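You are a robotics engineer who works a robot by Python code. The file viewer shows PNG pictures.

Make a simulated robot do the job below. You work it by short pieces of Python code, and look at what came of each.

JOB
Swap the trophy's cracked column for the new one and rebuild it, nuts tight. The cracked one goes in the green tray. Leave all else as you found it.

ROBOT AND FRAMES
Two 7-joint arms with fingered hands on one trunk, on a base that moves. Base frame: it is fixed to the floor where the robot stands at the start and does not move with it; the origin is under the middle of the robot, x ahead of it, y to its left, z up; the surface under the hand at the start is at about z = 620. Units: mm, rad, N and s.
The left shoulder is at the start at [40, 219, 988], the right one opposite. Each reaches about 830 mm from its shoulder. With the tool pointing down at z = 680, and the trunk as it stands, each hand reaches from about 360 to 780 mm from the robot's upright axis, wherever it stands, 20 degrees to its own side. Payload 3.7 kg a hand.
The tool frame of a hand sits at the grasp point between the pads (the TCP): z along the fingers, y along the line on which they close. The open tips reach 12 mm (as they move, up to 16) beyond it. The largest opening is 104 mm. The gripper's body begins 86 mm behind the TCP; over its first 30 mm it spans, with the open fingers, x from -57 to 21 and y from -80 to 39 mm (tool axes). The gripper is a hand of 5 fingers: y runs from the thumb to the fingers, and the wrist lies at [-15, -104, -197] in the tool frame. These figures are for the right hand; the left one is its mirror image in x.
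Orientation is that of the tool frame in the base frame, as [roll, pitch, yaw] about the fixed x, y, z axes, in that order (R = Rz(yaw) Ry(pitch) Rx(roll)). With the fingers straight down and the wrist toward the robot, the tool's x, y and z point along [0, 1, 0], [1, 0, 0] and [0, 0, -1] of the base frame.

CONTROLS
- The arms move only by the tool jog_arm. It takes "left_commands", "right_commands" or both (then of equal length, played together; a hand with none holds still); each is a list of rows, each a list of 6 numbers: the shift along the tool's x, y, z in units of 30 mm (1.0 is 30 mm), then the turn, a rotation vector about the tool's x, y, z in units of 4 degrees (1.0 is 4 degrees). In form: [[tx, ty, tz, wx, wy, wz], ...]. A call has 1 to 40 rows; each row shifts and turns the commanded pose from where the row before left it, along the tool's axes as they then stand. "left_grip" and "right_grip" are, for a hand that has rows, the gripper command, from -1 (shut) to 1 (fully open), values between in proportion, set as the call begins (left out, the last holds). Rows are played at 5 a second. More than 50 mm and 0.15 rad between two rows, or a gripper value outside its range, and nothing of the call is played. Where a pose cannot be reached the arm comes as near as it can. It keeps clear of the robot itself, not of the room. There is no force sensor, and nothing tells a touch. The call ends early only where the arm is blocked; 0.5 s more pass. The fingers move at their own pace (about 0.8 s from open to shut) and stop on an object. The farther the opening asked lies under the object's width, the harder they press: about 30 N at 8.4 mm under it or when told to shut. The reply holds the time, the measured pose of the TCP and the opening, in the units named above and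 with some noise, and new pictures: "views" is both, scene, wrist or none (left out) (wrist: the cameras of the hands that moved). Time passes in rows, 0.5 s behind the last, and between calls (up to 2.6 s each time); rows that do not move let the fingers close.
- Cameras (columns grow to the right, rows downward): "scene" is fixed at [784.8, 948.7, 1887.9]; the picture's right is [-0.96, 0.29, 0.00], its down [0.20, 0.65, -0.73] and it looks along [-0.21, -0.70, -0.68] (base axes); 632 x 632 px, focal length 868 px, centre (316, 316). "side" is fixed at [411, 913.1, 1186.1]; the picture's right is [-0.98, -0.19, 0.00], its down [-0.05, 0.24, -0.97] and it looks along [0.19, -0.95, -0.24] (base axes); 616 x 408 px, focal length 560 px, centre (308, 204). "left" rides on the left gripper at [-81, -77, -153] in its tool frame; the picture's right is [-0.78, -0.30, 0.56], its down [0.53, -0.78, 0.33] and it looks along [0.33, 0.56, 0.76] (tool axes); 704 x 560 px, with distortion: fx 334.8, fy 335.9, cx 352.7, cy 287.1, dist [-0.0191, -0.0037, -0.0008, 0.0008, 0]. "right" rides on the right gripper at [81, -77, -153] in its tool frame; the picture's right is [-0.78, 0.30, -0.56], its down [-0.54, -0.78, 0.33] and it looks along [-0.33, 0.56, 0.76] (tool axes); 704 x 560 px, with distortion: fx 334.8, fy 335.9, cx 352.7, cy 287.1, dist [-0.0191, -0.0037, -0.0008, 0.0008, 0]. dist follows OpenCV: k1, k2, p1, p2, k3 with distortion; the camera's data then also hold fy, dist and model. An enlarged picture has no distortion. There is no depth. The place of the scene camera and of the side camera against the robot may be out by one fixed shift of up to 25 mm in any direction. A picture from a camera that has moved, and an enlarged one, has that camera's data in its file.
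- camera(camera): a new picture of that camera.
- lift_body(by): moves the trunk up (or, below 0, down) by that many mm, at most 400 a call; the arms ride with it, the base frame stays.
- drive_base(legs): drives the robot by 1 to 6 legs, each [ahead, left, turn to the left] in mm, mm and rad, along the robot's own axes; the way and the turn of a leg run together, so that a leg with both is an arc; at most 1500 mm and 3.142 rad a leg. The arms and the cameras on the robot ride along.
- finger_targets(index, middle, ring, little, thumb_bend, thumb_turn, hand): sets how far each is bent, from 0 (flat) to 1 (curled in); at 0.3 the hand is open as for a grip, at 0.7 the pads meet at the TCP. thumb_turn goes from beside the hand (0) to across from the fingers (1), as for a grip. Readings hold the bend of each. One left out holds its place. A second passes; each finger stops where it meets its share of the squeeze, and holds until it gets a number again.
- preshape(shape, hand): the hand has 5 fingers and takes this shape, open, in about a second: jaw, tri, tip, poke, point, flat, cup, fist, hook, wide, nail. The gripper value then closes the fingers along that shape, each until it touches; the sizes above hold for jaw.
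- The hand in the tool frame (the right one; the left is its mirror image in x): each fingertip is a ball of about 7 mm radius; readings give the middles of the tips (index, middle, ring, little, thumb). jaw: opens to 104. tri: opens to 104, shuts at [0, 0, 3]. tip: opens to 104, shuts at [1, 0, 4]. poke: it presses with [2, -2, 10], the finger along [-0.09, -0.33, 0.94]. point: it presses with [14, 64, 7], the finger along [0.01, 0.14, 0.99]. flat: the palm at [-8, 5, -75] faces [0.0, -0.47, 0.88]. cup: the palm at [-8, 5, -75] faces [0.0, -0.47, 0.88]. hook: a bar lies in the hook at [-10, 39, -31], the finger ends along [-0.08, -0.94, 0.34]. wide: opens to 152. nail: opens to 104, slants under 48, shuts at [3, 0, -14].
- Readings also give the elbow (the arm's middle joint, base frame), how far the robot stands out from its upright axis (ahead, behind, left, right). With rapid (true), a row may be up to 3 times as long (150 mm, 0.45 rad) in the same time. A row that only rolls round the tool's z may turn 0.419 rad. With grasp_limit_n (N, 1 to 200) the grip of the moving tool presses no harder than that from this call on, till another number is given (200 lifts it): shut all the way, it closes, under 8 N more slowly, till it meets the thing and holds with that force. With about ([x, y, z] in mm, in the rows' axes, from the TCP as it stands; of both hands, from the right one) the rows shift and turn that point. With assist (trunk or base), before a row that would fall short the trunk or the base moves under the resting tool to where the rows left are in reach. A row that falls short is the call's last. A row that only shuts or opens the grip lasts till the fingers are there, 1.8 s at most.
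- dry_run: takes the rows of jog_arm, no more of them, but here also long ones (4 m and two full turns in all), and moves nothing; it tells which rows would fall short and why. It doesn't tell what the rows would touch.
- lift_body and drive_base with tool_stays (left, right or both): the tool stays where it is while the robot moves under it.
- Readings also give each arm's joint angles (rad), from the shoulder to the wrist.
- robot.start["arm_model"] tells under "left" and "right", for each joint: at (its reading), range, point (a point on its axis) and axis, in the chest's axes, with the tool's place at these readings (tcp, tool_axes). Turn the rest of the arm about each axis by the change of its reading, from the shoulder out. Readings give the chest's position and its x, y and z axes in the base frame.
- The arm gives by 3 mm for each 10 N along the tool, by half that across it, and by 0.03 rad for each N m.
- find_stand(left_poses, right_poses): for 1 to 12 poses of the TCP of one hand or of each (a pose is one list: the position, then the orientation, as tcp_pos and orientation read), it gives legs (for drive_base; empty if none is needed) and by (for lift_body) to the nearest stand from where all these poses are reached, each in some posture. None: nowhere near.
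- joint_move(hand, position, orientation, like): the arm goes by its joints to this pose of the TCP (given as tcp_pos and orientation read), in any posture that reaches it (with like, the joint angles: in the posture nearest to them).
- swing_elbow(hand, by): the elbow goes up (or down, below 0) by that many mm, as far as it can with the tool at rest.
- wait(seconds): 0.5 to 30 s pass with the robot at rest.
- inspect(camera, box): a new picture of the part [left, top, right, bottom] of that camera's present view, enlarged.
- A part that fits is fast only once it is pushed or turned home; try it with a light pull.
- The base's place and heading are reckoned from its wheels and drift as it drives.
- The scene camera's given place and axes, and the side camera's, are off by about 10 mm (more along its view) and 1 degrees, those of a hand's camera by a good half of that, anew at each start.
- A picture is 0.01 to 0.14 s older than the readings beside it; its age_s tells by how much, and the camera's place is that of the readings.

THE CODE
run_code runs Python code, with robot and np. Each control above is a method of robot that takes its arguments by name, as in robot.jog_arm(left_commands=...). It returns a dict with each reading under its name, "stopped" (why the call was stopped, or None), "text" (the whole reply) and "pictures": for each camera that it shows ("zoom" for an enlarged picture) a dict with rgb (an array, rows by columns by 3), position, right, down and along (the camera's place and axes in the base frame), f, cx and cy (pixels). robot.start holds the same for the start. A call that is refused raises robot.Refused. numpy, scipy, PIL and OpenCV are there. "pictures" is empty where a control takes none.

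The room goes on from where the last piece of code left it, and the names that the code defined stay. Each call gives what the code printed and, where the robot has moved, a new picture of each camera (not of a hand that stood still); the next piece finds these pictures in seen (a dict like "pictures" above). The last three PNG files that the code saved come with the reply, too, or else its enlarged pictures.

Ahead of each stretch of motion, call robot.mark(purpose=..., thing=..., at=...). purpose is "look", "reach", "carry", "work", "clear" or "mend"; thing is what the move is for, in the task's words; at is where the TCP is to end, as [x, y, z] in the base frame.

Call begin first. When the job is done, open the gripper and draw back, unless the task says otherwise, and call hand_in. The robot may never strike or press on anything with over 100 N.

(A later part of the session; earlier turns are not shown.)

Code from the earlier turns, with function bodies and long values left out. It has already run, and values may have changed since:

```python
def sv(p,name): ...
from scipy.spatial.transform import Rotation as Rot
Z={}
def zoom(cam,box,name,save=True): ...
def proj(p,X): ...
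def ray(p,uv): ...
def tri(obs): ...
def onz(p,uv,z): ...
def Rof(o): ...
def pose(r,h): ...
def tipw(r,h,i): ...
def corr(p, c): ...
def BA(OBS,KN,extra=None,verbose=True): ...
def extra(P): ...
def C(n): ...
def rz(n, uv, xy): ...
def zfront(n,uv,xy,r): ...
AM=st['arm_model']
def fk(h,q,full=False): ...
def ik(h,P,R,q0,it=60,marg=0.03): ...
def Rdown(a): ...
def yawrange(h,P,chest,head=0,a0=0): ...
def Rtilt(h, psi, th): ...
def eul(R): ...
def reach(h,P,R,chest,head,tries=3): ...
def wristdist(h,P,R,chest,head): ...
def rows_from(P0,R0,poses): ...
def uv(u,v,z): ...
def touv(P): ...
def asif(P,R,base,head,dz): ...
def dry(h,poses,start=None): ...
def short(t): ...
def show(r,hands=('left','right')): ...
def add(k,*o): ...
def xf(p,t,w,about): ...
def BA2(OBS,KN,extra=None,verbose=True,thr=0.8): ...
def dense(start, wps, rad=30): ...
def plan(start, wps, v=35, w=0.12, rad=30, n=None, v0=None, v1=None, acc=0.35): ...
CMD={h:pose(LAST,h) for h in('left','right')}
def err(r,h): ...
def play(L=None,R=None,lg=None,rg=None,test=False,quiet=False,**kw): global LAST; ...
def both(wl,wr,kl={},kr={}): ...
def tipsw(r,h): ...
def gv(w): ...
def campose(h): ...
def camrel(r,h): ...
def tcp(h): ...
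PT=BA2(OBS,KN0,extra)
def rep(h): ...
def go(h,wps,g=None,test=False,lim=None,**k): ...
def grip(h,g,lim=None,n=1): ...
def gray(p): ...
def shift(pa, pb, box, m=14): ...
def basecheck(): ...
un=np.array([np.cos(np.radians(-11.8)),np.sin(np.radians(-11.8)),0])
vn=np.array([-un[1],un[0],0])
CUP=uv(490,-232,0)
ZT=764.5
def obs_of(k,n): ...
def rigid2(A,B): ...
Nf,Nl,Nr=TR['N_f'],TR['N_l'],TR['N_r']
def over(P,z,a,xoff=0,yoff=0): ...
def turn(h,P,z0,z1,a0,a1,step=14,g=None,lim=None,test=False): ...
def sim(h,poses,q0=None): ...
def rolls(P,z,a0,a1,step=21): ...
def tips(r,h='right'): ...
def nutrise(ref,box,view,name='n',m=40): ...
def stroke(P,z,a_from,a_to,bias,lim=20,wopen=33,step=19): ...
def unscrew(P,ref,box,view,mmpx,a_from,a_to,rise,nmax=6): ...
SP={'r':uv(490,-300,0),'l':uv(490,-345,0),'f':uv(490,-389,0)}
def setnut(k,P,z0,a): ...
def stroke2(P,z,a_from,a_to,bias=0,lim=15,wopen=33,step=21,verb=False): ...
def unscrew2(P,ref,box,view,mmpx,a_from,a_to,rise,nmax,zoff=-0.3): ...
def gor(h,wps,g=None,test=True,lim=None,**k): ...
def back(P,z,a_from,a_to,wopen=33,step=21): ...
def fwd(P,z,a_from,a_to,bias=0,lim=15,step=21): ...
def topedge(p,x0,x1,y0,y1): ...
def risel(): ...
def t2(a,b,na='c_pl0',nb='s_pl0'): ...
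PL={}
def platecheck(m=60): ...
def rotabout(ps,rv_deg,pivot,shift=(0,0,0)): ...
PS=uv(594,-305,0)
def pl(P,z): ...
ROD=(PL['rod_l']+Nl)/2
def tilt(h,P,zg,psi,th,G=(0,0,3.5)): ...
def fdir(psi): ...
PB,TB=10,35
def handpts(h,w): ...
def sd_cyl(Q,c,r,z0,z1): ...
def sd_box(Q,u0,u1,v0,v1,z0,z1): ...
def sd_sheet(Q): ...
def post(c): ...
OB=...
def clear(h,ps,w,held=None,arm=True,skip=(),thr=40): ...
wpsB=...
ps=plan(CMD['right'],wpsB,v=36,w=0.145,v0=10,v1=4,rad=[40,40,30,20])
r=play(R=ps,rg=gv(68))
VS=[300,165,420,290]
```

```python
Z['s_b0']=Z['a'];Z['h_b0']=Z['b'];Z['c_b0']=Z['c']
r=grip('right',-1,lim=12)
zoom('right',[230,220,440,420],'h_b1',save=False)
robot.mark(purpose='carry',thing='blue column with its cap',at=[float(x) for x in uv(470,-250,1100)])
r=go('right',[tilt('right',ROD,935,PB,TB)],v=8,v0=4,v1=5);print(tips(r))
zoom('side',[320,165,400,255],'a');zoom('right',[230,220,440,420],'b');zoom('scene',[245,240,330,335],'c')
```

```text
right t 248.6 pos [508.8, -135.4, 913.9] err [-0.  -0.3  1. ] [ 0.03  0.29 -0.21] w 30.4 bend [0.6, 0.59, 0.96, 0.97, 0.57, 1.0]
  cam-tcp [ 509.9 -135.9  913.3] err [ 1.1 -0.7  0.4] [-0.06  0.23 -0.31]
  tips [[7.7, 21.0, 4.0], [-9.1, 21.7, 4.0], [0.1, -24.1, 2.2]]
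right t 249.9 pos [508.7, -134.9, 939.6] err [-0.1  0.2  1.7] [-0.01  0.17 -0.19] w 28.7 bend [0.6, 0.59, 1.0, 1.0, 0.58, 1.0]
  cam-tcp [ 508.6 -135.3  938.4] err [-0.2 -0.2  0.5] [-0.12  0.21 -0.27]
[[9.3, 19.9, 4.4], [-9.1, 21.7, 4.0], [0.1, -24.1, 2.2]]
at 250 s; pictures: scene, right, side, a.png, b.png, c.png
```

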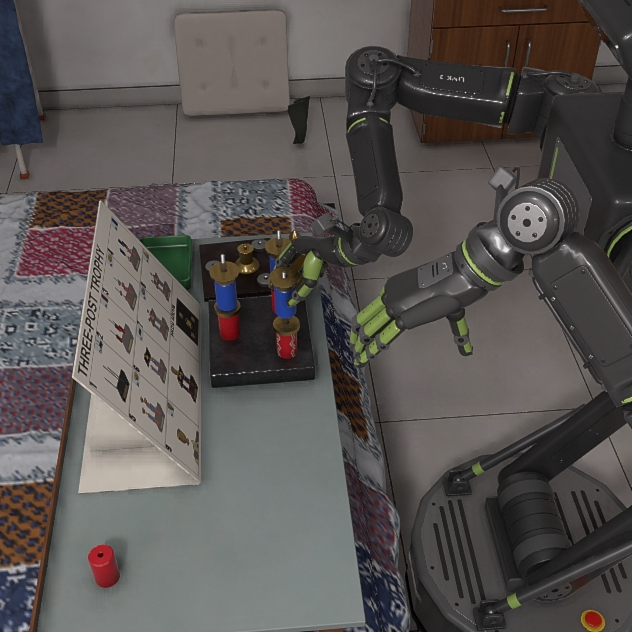

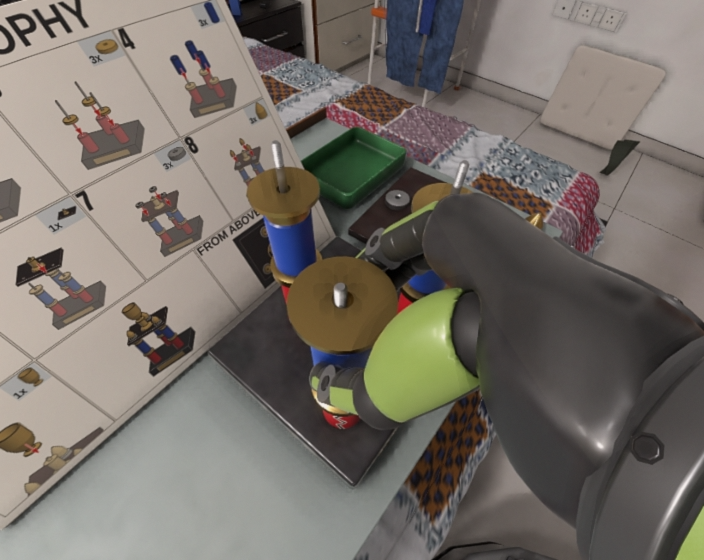

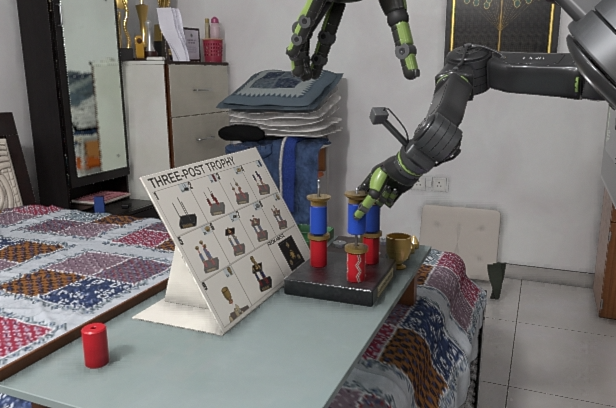

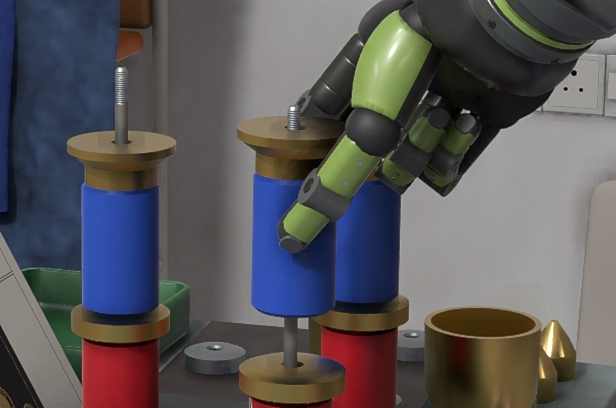

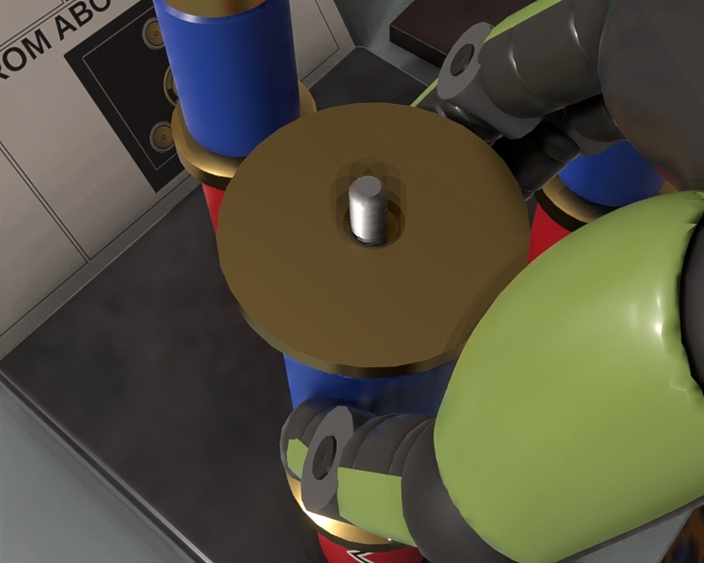

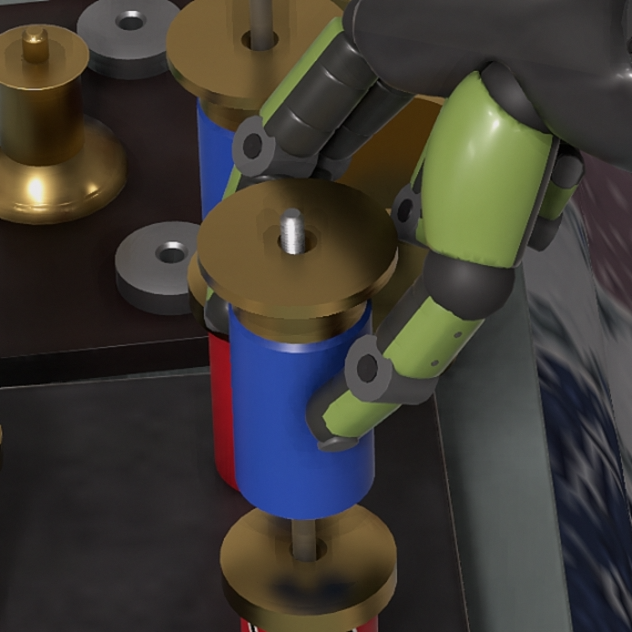

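```python
r=go('right',[tilt('right',ROD,1032,PB,TB)],v=16,v0=6,v1=8);print(tips(r))
VH=[325,135,395,200];VHC=[245,205,325,290]
zoom('side',VH,'s_b_up');zoom('right',[230,220,440,420],'h_b_up');zoom('scene',VHC,'c_b_up')
```

```text
right t 252.0 pos [508.3, -133.9, 1036.6] err [-0.5  1.2  1.7] [ 0.05  0.17 -0.21] w 28.7 bend [0.6, 0.6, 1.0, 1.0, 0.58, 1.0]
  cam-tcp [ 509.1 -135.3 1035.6] err [ 0.3 -0.1  0.7] [-0.11  0.03 -0.27]
[[9.3, 19.9, 4.4], [-9.1, 21.7, 4.0], [0.8, -23.7, 3.5]]
at 252 s; pictures: scene, right, side, s_b_up.png, h_b_up.png, c_b_up.png
```

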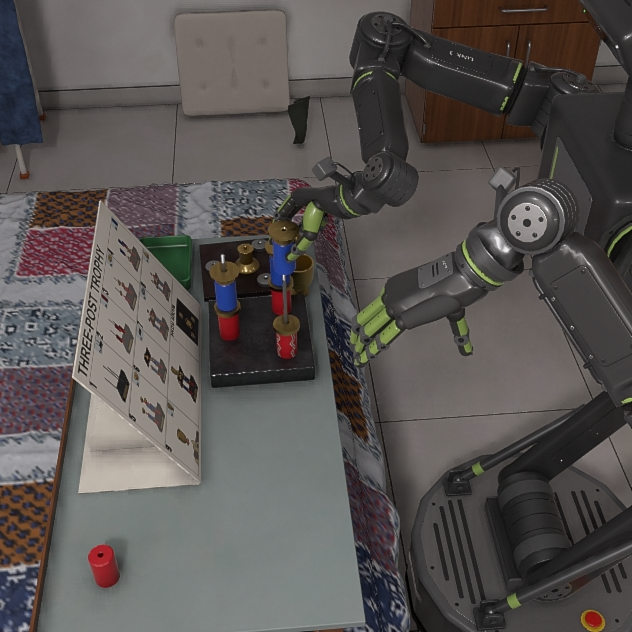

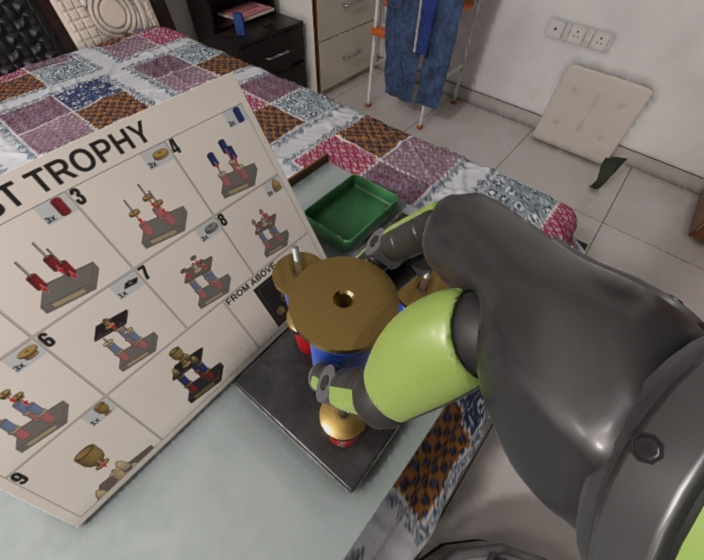

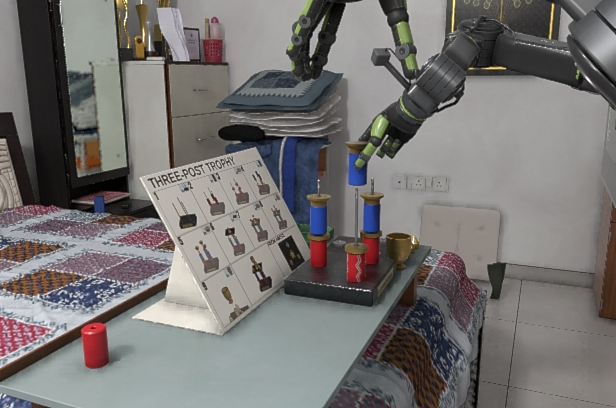

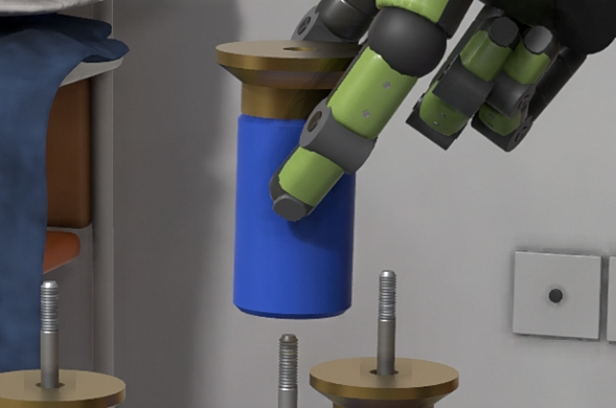

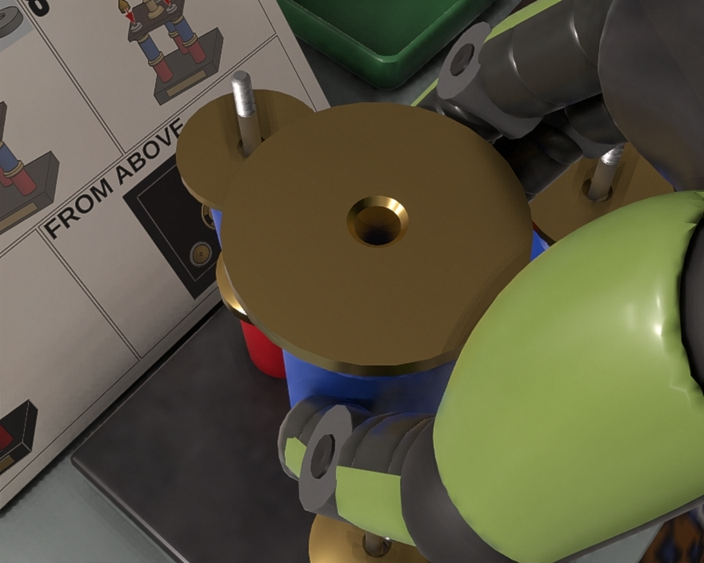

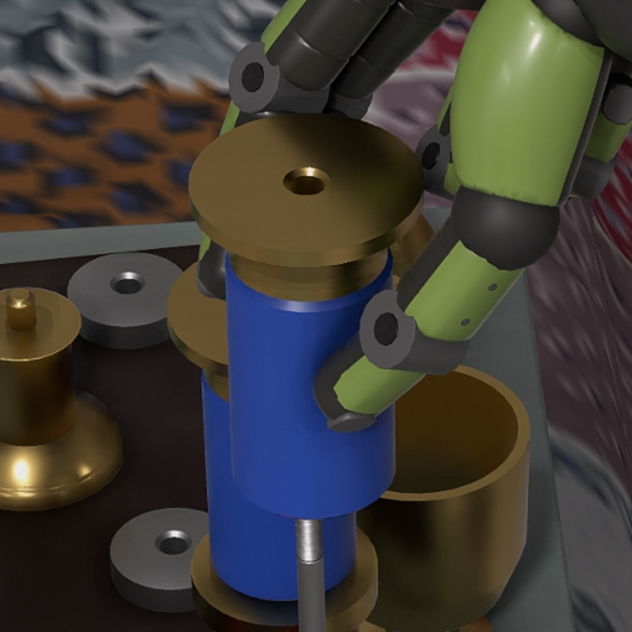

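```python
r=robot.preshape(shape='tri',hand='left');LAST=r;print(r['left_fingertips'])
PRK=uv(480,-290,0);PC,TC=-50,55;ZC=838
def heldcyl(h,ps,P,z0,z1,rr):
    Q=np.array([[P[0],P[1],z] for z in np.linspace(z0+rr*0.5,z1-rr*0.5,5)]);return np.c_[(Q-ps[0])@ps[1],np.full(5,rr),np.zeros(5)]
OB['post_l']=lambda Q:np.min([sd_cyl(Q,ROD,3,800,985),sd_cyl(Q,ROD,18,800,862),sd_cyl(Q,ROD,23,861,870)],0)
wr=[tilt('right',ROD,1062,PB,TB),tilt('right',PRK,1090,PB+20,TB)]
wl=[tilt('left',ROD-fdir(PC)*190,1010,PC-15,35),tilt('left',ROD-fdir(PC)*70,ZC+25,PC,TC),tilt('left',ROD,ZC,PC,TC)]
Lp=plan(CMD['left'],wl,v=34,w=0.12,v1=4,rad=[60,35]);Rp=plan(CMD['right'],wr,v=26,v0=8,rad=25,acc=0.25);print(len(Lp),len(Rp))
Rp=Rp+[Rp[-1]]*(len(Lp)-len(Rp))
play(Lp,Rp,test=True);clear('left',Lp,62);clear('right',Rp,30,held=heldcyl('right',CMD['right'],ROD,991,1071,18))
for a,b in zip(Lp,Rp):print(touv(a[0]),touv(b[0]))
```

```text
[[-7.7, 57.5, 2.6], [9.1, 58.9, 4.3], [24.7, -7.5, -51.6], [35.6, -9.1, -54.9], [0.3, -59.3, 1.9]]
20 14
dry [20, 20] left hand would fall short: row 6, 7, 8, 9, 10, 11, 12, 13, 14, 15, 16, 17 (row 6: joint 4 at its end (1 is at the shoulder); short by 16.0 mm and 0.052 rad; another posture of the arm reaches the last pose; with assist the robot looks for a place from which the rows are in reach)
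left fingertips at the last pose, as now bent (base frame): [[559.0, -101.0, 846.0], [554.0, -93.0, 831.0], [468.0, -94.0, 850.0], [461.0, -88.0, 843.0], [466.0, -172.0, 839.0]]
right fingertips at the last pose, as now bent (base frame): [[426.0, -395.0, 1095.0], [413.0, -403.0, 1085.0], [355.0, -407.0, 1132.0], [343.0, -412.0, 1130.0], [397.0, -360.0, 1091.0]]
clearance {'base': (19.1, 19.5, (42, 6, -41)), 'post_l': (10.9, 18.0, (-9, 37, 3))}
clearance {'post_l': (2.5, 0.0, (-18, 0, 29))}
[ 399.7  366.5 1191.2] [ 525.7  -28.2 1045.9]
[ 397.7  343.1 1176.1] [ 524.7  -33.9 1061.4]
[ 395.4  314.7 1157.6] [ 520.7  -56.  1067.8]
[ 393.1  286.3 1139.2] [ 516.2  -81.1 1070.5]
[ 390.7  257.9 1120.7] [ 511.7 -106.2 1073.2]
[ 388.4  229.4 1102.3] [ 507.2 -131.3 1075.8]
[ 386.   201.  1083.9] [ 502.7 -156.4 1078.5]
[ 383.7  172.6 1065.4] [ 498.2 -181.6 1081.2]
[ 381.4  144.2 1047. ] [ 493.7 -206.7 1083.9]
[ 381.4  116.9 1027. ] [ 489.2 -231.5 1086.5]
[ 387.4   93.2 1003.6] [ 485.4 -253.  1088.8]
[399.5  74.7 977.9] [ 482.3 -270.1 1090.6]
[415.8  60.9 951.5] [ 480.  -282.9 1092. ]
[432.4  47.6 925. ] [ 478.5 -291.3 1092.9]
[449.1  34.4 898.6] [ 478.5 -291.3 1092.9]
[467.3  20.  873.9] [ 478.5 -291.3 1092.9]
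[488.9   2.9 857. ] [ 478.5 -291.3 1092.9]
[507.1 -11.4 848.3] [ 478.5 -291.3 1092.9]
[519.3 -21.  842.8] [ 478.5 -291.3 1092.9]
[525.3 -25.7 840. ] [ 478.5 -291.3 1092.9]
at 253 s; pictures: scene, side
```

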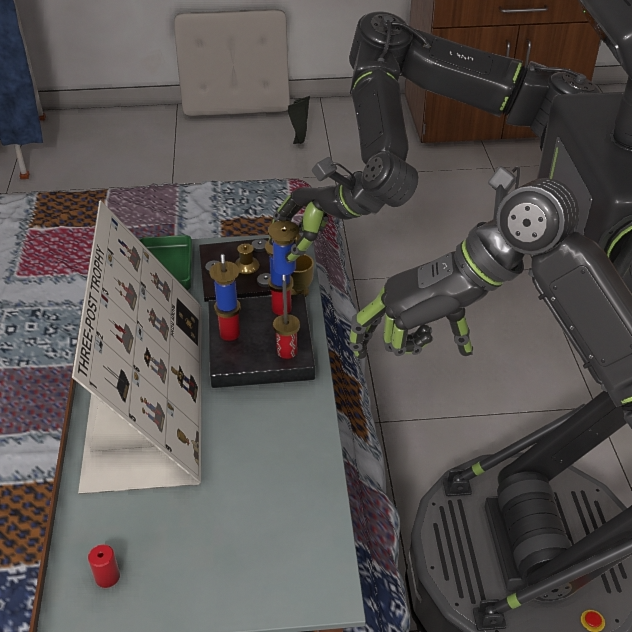

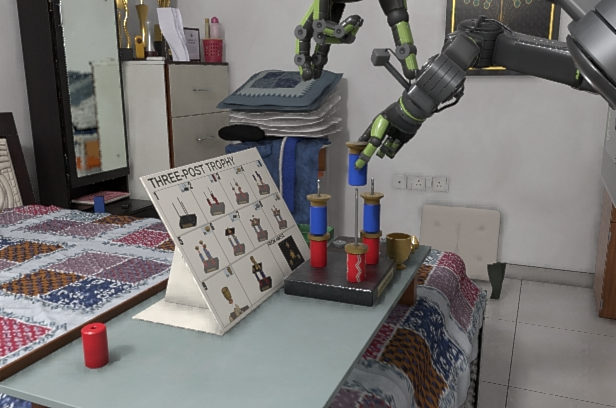

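```python
PC=-60
wl=[tilt('left',uv(500,200,0),1000,-85,28),tilt('left',ROD-fdir(PC)*75,ZC+28,PC,TC),tilt('left',ROD,ZC,PC,TC)]
Lp=plan(CMD['left'],wl,v=34,w=0.12,v1=4,rad=[60,35]);Rp=plan(CMD['right'],wr,v=26,v0=8,rad=25,acc=0.25);print(len(Lp),len(Rp))
Rp=Rp+[Rp[-1]]*(len(Lp)-len(Rp))
play(Lp,Rp,test=True);clear('left',Lp,62)
CS=uv(545,115,0)
ext=[tilt('left',ROD,940,PC,TC),tilt('left',ROD,1040,PC,TC),tilt('left',uv(540,60,0),1030,PC,TC),tilt('left',CS,920,PC,TC),tilt('left',CS,801,PC,TC)]
play(Lp+ext,Rp+[Rp[-1]]*len(ext),test=True)
for ok,q,pts in sim('left',Lp+ext)[::2]:print(ok,np.round(q,2),touv(pts[3]),touv(pts[5]))
```

```text
20 14
dry [20, 20] every row is in reach
clearance {'base': (19.9, 19.5, (42, 6, -41)), 'post_l': (10.8, 18.0, (-9, 37, 3))}
dry [25, 25] left hand would fall short: row 24, 25 (row 24: joint 3, 5 at its end (1 is at the shoulder); short by 23.0 mm and 0.017 rad; another posture of the arm reaches the last pose; with assist the robot looks for a place from which the rows are in reach)
left fingertips at the last pose, as now bent (base frame): [[610.0, 26.0, 809.0], [607.0, 35.0, 794.0], [522.0, 49.0, 813.0], [516.0, 56.0, 806.0], [506.0, -28.0, 803.0]]
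right fingertips at the last pose, as now bent (base frame): [[426.0, -395.0, 1095.0], [413.0, -403.0, 1085.0], [355.0, -407.0, 1132.0], [343.0, -412.0, 1130.0], [397.0, -360.0, 1091.0]]
True [ 1.84  1.32 -1.09  2.09 -1.53  1.65 -2.46] [ 149.3  586.  1215.8] [ 303.7  403.  1385.6]
True [ 1.76  1.3  -1.17  2.18 -1.63  1.5  -2.24] [ 158.6  583.7 1208.5] [ 319.4  376.4 1339.9]
True [ 1.66  1.25 -1.26  2.24 -1.81  1.36 -1.97] [ 178.8  576.9 1198.6] [ 335.9  345.6 1288. ]
True [ 1.55  1.15 -1.34  2.25 -2.02  1.26 -1.69] [ 207.3  563.9 1183.2] [ 351.4  313.5 1235. ]
True [ 1.42  1.03 -1.41  2.24 -2.28  1.21 -1.39] [ 238.5  543.7 1158.4] [ 360.1  277.4 1179.7]
True [ 1.26  0.88 -1.46  2.25 -2.62  1.25 -1.04] [ 266.8  514.  1118.8] [ 345.8  231.4 1120.7]
False [ 1.96  0.31 -2.49  2.22 -2.83  1.16  0.17] [ 347.3  364.9 1285.1] [ 320.4  174.6 1063.4]
True [ 1.8   0.01 -2.53  2.09 -2.83  1.39  0.53] [ 370.2  271.5 1239.3] [295.6 119.2 999.8]
True [ 1.6  -0.07 -2.44  1.85 -2.83  1.44  0.49] [ 373.1  245.2 1178. ] [305.5  64.1 957.2]
True [ 1.53 -0.1  -2.39  1.68 -2.83  1.37  0.4 ] [ 370.7  235.7 1156. ] [329.5  37.2 943.7]
True [ 1.75 -0.02 -2.23  1.85 -2.67  1.39  0.27] [ 371.4  257.8 1226.5] [ 334.3   31.8 1043. ]
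True [ 1.97  0.33 -2.17  2.11 -2.63  1.3   0.11] [ 344.9  367.4 1289.9] [ 346.8  119.3 1133. ]
False [ 1.6   0.09 -2.54  1.76 -2.83  1.25  0.45] [ 375.1  297.7 1175.3] [360.5 128.8 935.7]
at 253 s; pictures: scene, side
```

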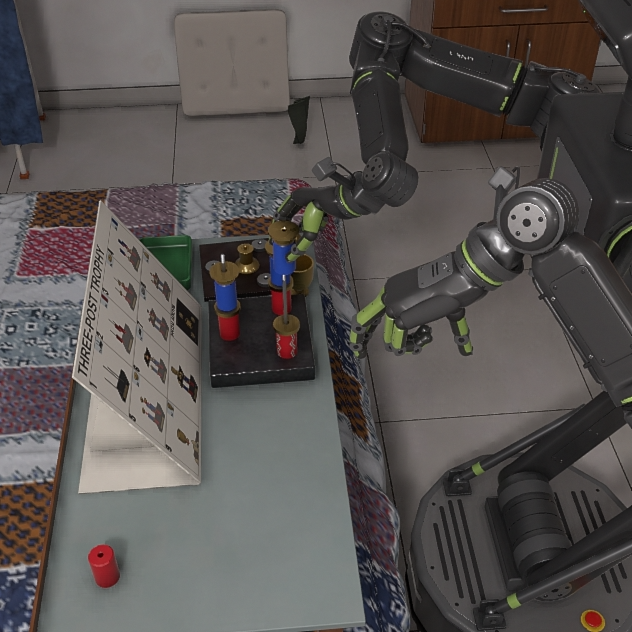

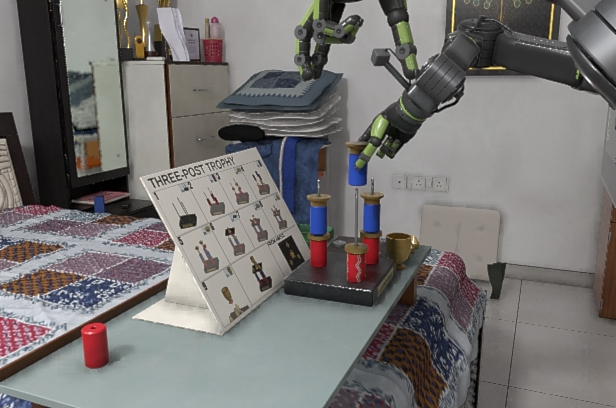

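```python
def margin(h,ps,dz,q0):
    r=LAST;ch=np.array(r['chest position'])+[0,0,dz];A=np.array(r['chest axes']).T;lo,hi=np.array(AM[h]['range']).T
    q,ok=ik(h,A.T@(ps[0]-ch),A.T@ps[1],q0,it=120);m=np.minimum(q-lo,hi-q)
    return ok,q,m.min(),m.argmin()+1
q0=np.array([1.3,0.7,-1.4,1.8,-2.2,1.2,-0.8])
for dz in(0,-150,-220):
  for psi,th in((-60,55),(-90,55),(-30,55),(-60,35),(-90,35)):
    out=[]
    for P,z in((ROD,838),(ROD,1035),(CS,801)):
        ok,q,m,j=margin('left',tilt('left',P,z,psi,th),dz,q0);out.append(f"{int(ok)} m{m:.2f} j{j} q5 {q[4]:.2f} q6 {q[5]:.2f}")
    print(dz,psi,th,' | '.join(out))
for dz in(-100,-150,-220):
  for psi,th in((-30,55),(-40,55),(-30,45),(-40,45),(-40,35)):
    ok,q,m,j=margin('left',tilt('left',PT['new'],803,psi,th),dz,q0);print('new',dz,psi,th,ok,np.round(q,2))
```

```text
0 -60 55 1 m0.05 j5 q5 -2.81 q6 1.34 | 1 m0.23 j5 q5 -2.63 q6 1.54 | 0 m0.03 j3 q5 -2.83 q6 1.25
0 -90 55 0 m0.03 j5 q5 -2.83 q6 0.85 | 1 m0.18 j5 q5 -2.69 q6 0.99 | 1 m0.10 j5 q5 -2.76 q6 0.39
0 -30 55 1 m0.13 j2 q5 -2.61 q6 1.75 | 1 m0.18 j2 q5 -2.17 q6 1.82 | 1 m0.11 j5 q5 -2.75 q6 1.66
0 -60 35 1 m0.20 j5 q5 -2.66 q6 1.44 | 1 m0.39 j6 q5 -2.29 q6 1.61 | 1 m0.03 j5 q5 -2.83 q6 1.24
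0 -90 35 1 m0.04 j5 q5 -2.83 q6 1.00 | 1 m0.50 j5 q5 -2.36 q6 1.24 | 1 m0.03 j5 q5 -2.83 q6 0.76
-150 -60 55 1 m0.14 j5 q5 -2.73 q6 1.52 | 1 m0.42 j6 q5 -2.32 q6 1.59 | 0 m0.03 j3 q5 -2.83 q6 1.19
-150 -90 55 1 m0.05 j5 q5 -2.82 q6 0.94 | 1 m0.59 j5 q5 -2.27 q6 1.13 | 1 m0.14 j5 q5 -2.72 q6 0.60
-150 -30 55 1 m0.17 j2 q5 -2.28 q6 1.83 | 1 m0.21 j6 q5 -1.92 q6 1.80 | 1 m0.24 j6 q5 -2.50 q6 1.77
-150 -60 35 1 m0.42 j6 q5 -2.39 q6 1.59 | 1 m0.34 j6 q5 -2.00 q6 1.67 | 1 m0.24 j5 q5 -2.63 q6 1.51
-150 -90 35 1 m0.38 j5 q5 -2.48 q6 1.19 | 1 m0.64 j6 q5 -2.02 q6 1.37 | 1 m0.38 j5 q5 -2.48 q6 0.96
-220 -60 55 1 m0.28 j5 q5 -2.59 q6 1.55 | 1 m0.40 j6 q5 -2.19 q6 1.60 | 1 m0.03 j5 q5 -2.83 q6 1.39
-220 -90 55 1 m0.24 j5 q5 -2.62 q6 1.02 | 1 m0.71 j4 q5 -2.10 q6 1.19 | 1 m0.36 j5 q5 -2.50 q6 0.69
-220 -30 55 1 m0.19 j2 q5 -2.12 q6 1.81 | 1 m0.20 j6 q5 -1.86 q6 1.81 | 1 m0.23 j6 q5 -2.36 q6 1.77
-220 -60 35 1 m0.38 j6 q5 -2.24 q6 1.62 | 1 m0.30 j6 q5 -1.91 q6 1.71 | 1 m0.41 j5 q5 -2.45 q6 1.58
-220 -90 35 1 m0.56 j5 q5 -2.31 q6 1.26 | 1 m0.58 j6 q5 -1.90 q6 1.43 | 1 m0.52 j4 q5 -2.29 q6 1.06
new -100 -30 55 True [ 1.32  0.4  -1.76  0.67 -2.74  0.66 -0.43]
new -100 -40 55 True [ 1.25  0.47 -1.53  0.68 -2.76  0.48 -0.71]
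new -100 -30 45 True [ 1.33  0.32 -1.6   0.52 -2.54  0.73 -0.86]
new -100 -40 45 True [ 1.3   0.4  -1.52  0.57 -2.47  0.59 -1.09]
new -100 -40 35 True [ 1.38  0.18 -1.73  0.15 -1.96  0.61 -1.54]
new -150 -30 55 True [ 1.37  0.48 -1.63  0.81 -2.72  0.77 -0.57]
new -150 -40 55 True [ 1.29  0.54 -1.43  0.82 -2.69  0.59 -0.84]
new -150 -30 45 True [ 1.4   0.4  -1.56  0.67 -2.52  0.84 -0.91]
new -150 -40 45 True [ 1.38  0.47 -1.5   0.7  -2.44  0.7  -1.12]
new -150 -40 35 True [ 1.44  0.33 -1.53  0.46 -2.24  0.79 -1.42]
new -220 -30 55 True [ 1.45  0.53 -1.52  0.91 -2.66  0.88 -0.73]
new -220 -40 55 True [ 1.41  0.59 -1.42  0.92 -2.57  0.71 -0.96]
new -220 -30 45 True [ 1.51  0.44 -1.53  0.75 -2.46  0.95 -0.99]
new -220 -40 45 True [ 1.48  0.51 -1.46  0.79 -2.38  0.82 -1.21]
new -220 -40 35 True [ 1.54  0.36 -1.49  0.54 -2.22  0.91 -1.47]
at 253 s; pictures: none, as the robot has not moved
```

```python
wr=[tilt('right',ROD,1075,PB,TB),tilt('right',PRK,1140,PB+20,TB)]
r=go('right',wr,test=True,v=26,v0=8,rad=25,acc=0.25)
robot.mark(purpose='reach',thing='cracked column',at=[float(ROD[0]),float(ROD[1]),836])
def lift(by):
    global LAST
    r=robot.lift_body(by=by);LAST=r
    for h in CMD:
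        CMD[h]=(CMD[h][0]+[0,0,by],CMD[h][1]);print(h,r[h+'_tcp_pos'],*err(r,h));rep(h)
    print(r['t'],r['chest position'],r['stopped']);return r
r=lift(-200)
zoom('right',[230,220,440,420],'b');print(shift(Z['h_b_up'],Z['b'],(330,180,430,260)))
```

```text
dry [15] every row is in reach
right t 256.9 pos [407.4, -383.0, 1144.2] err [-1.4  0.   1.3] [-0.07 -0.31 -0.36] w 28.4 bend [0.6, 0.59, 1.0, 1.0, 0.58, 1.0]
  cam-tcp [ 409.  -382.3 1142.8] err [ 0.2  0.7 -0. ] [-0.03 -0.33 -0.46]
left [467.0, 289.3, 1001.6] [-3.  -0.7  1.6] [-0.02 -0.21  0.07]
  cam-tcp [ 466.1  288.4 1001.4] err [-3.9 -1.6  1.4] [-0.07 -0.33  0.12]
right [407.9, -382.5, 943.5] [-0.9  0.5  0.6] [ 0.15  0.08 -0.37]
  cam-tcp [ 407.3 -383.1  943.4] err [-1.5 -0.1  0.6] [ 0.16  0.08 -0.35]
260.4 [26.5, 56.9, 983.0] None
(6.2, 2.0, 0.92)
at 260 s; pictures: scene, right, left, side, b.png
```

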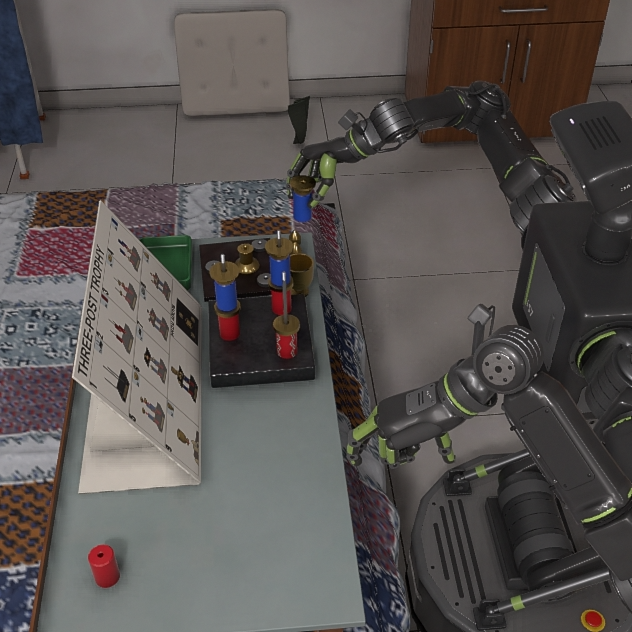

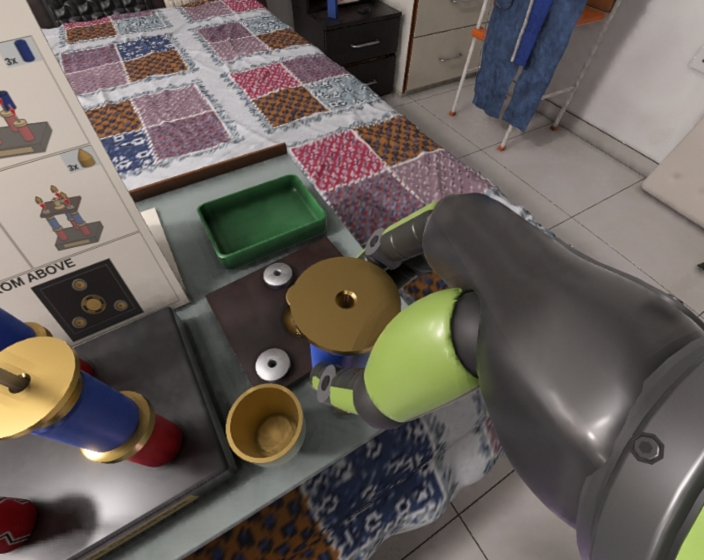

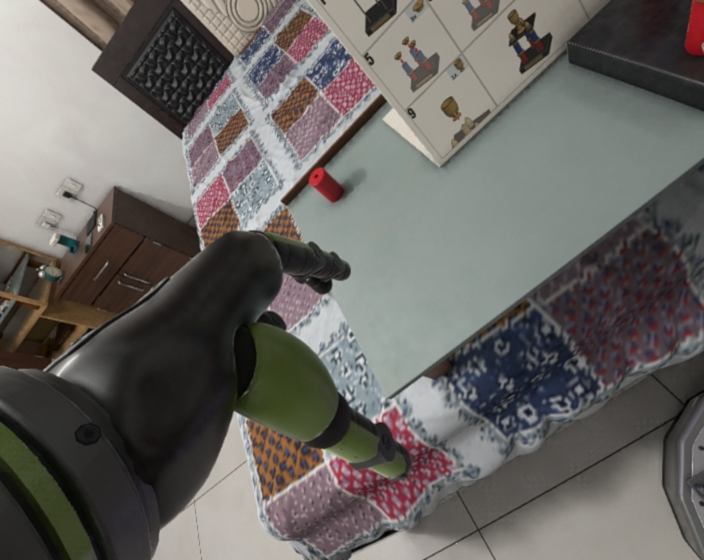

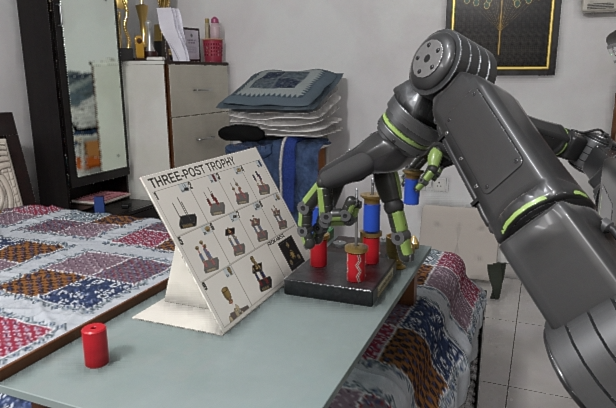

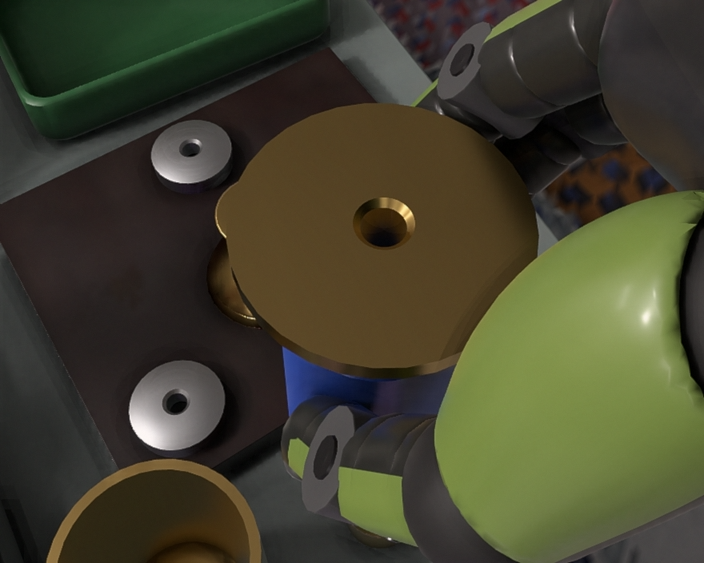

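```python
Z['h_b_prk']=Z['b']
PC,TC=-65,40;ZC=836
wl=[tilt('left',uv(485,170,0),930,-85,28),tilt('left',ROD-fdir(PC)*62,ZC+30,PC,TC),tilt('left',ROD-fdir(PC)*8,ZC+3,PC,TC)]
wl[-1]=tilt('left',ROD,ZC,PC,TC)
Lp=plan(CMD['left'],wl,v=36,w=0.12,v1=4,rad=[60,30]);Rp=[CMD['right']]*len(Lp)
ext=[tilt('left',ROD,940,PC,TC),tilt('left',ROD,1040,PC,TC),tilt('left',uv(540,60,0),1030,PC,TC),tilt('left',CS,920,PC,TC),tilt('left',CS,799,PC,TC),tilt('left',uv(520,200,0),880,PC,TC),tilt('left',uv(720,390,0),850,-40,TC),tilt('left',PT['new'],799,-40,TC)]
play(Lp+ext,Rp+[Rp[-1]]*len(ext),test=True);clear('left',Lp,66)
```

```text
dry [24, 24] every row is in reach
clearance {'base': (21.2, 15.5, (9, 39, 3)), 'post_l': (12.4, 15.5, (0, -41, -23))}
at 260 s; pictures: scene, side
```

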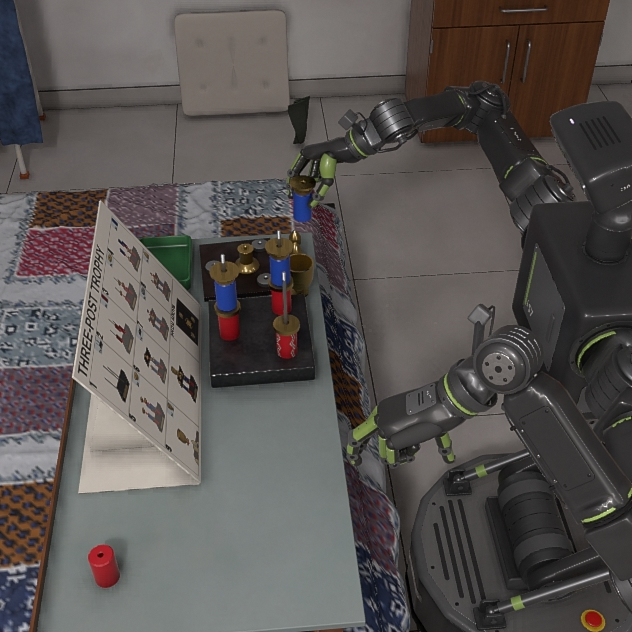

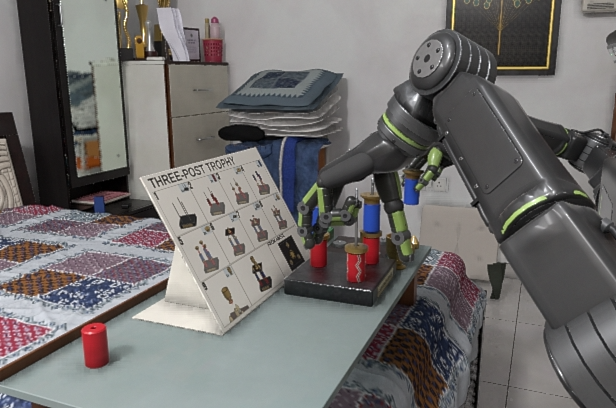

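```python
r=play(Lp,Rp,lg=gv(66),grasp_limit_n=6);rep('left');print(r['left_joint angles'],tips(r))
def capcheck():
    p=zoom('right',[230,220,440,420],'cc',save=False);print('  cap in hand',shift(Z['h_b_up'],p,(330,180,430,260),m=60),'t',LAST['t'])
capcheck()
VR0=[318,205,400,295]
zoom('side',VR0,'a');zoom('left',[264,220,474,420],'b');zoom('scene',[245,285,330,380],'c')
```

```text
left t 264.7 pos [511.6, -132.0, 840.4] err [1.8 0.8 1.7] [ 0.37  0.04 -0.08] w 66.3 bend [0.44, 0.45, 0.95, 0.96, 0.45, 0.99]
right t 264.7 pos [407.9, -384.0, 943.3] err [-0.9 -1.   0.4] [ 0.15  0.08 -0.37] w 29.8 bend [0.6, 0.59, 1.0, 1.0, 0.57, 1.0]
  cam-tcp [ 511.1 -131.   839.3] err [1.3 1.7 0.6] [ 0.29 -0.12  0.  ]
[1.539, 0.192, -1.559, 1.862, -2.512, 1.616, -0.609] [[8.4, 20.7, 4.3], [-9.1, 21.7, 4.0], [0.0, -24.4, 2.9]]
  cap in hand (7.8, 3.1, 0.92) t 264.7
at 265 s; pictures: scene, left, side, a.png, b.png, c.png
```

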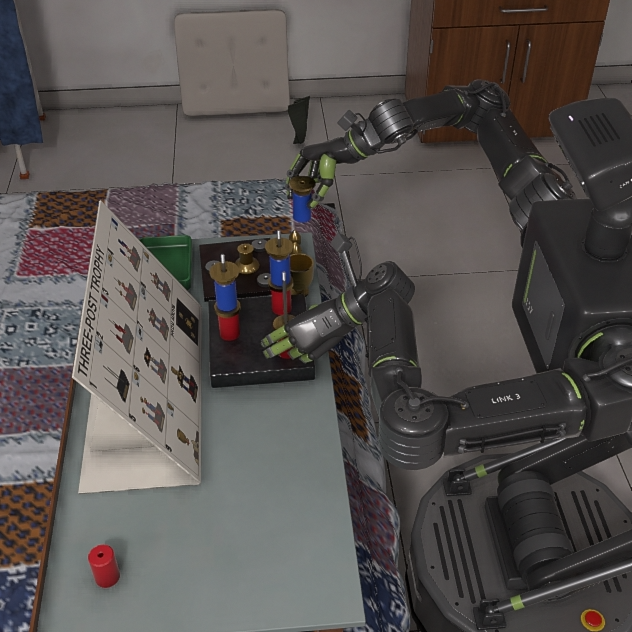

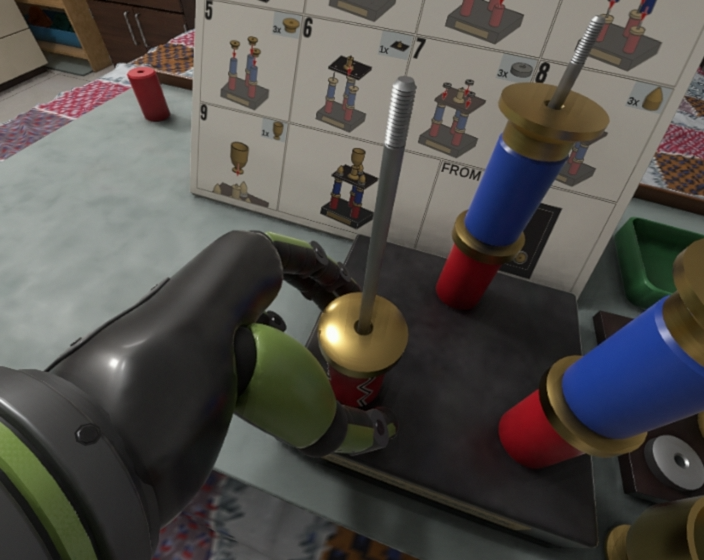

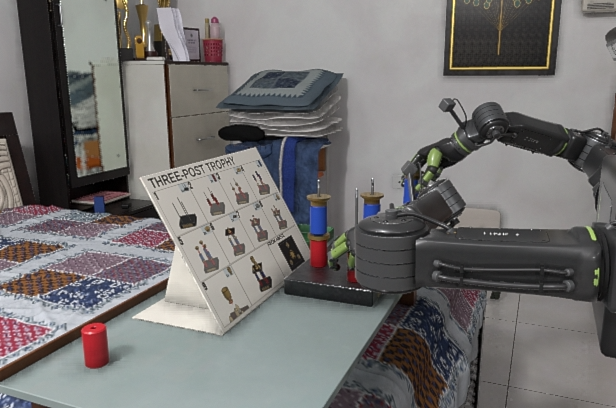

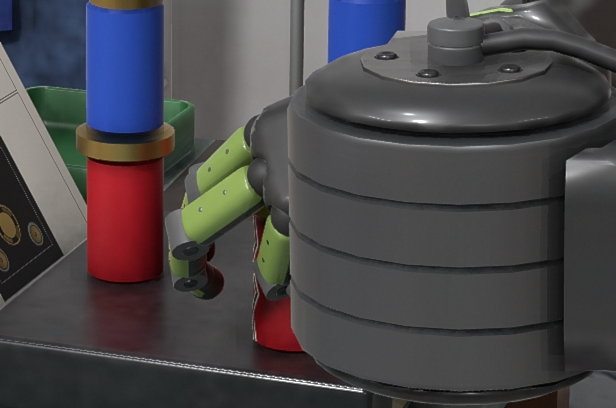

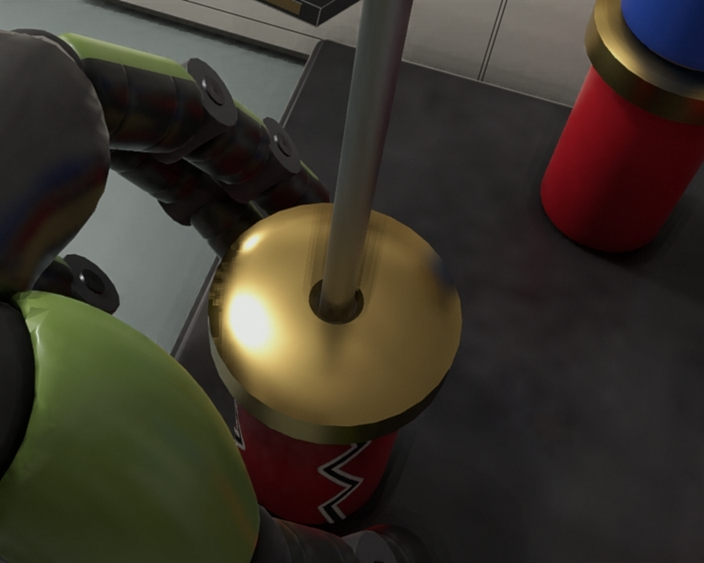

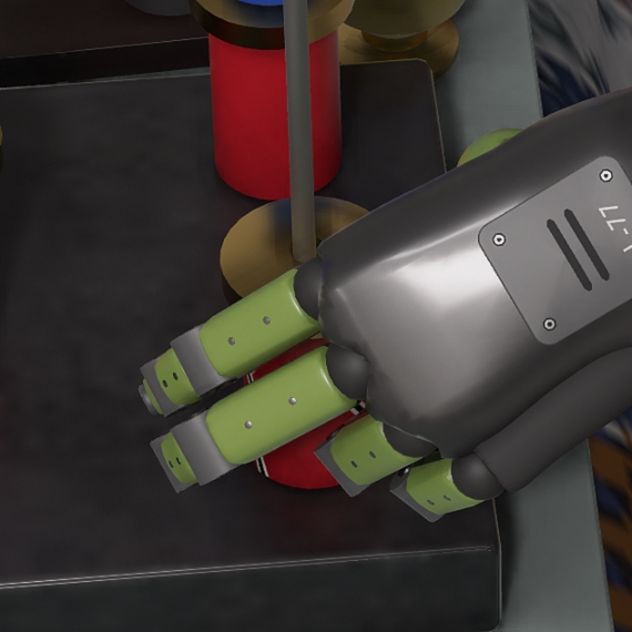

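```python
Z['l_c0']=Z['b'];Z['l_c0']['grp']='l_3'
zoom('left',[340,0,640,240],'l_c0b')['grp']='l_3'
print(proj(C('l_c0'),[ROD[0],ROD[1],869.5]),'seen (342,305)', proj(C('l_c0b'),ROD),proj(C('l_c0b'),PL['rod_f']))
r=grip('left',-1,lim=8)
HL=[264,220,474,420];zoom('left',HL,'l_c1',save=False)
robot.mark(purpose='carry',thing='cracked column',at=[float(CS[0]),float(CS[1]),799])
r=go('left',[tilt('left',ROD,1026,PC,TC)],v=20,v0=4,v1=8,acc=0.2);print(tips(r,'left'))
zoom('left',HL,'l_c_up');zoom('side',VH,'s_c_up');capcheck()
```

```text
[352.5045548  306.05913249] seen (342,305) [181.44572761 207.01512123] [621.22360336  48.59460007]
left t 267.0 pos [510.2, -131.8, 838.8] err [0.4 1.  0.1] [ 0.37  0.04 -0.08] w 28.9 bend [0.6, 0.6, 0.99, 1.0, 0.57, 1.0]
  cam-tcp [ 510.5 -130.9  839.2] err [0.7 1.8 0.5] [ 0.3  -0.1  -0.02]
  tips [[-9.4, 20.3, 3.8], [8.3, 20.8, 3.8], [0.5, -25.8, 2.4]]
left t 270.2 pos [509.2, -132.9, 1030.5] err [-0.6 -0.1  1.8] [ 0.04 -0.06 -0.12] w 27.7 bend [0.6, 0.6, 1.0, 1.0, 0.57, 1.0]
  cam-tcp [ 509.2 -133.4 1030. ] err [-0.6 -0.7  1.3] [-0.08 -0.03 -0.07]
[[-9.4, 20.3, 3.8], [8.2, 20.5, 4.9], [0.5, -25.8, 2.4]]
  cap in hand (4.4, 1.9, 0.91) t 270.2
at 270 s; pictures: scene, left, side, l_c0b.png, l_c_up.png, s_c_up.png
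```

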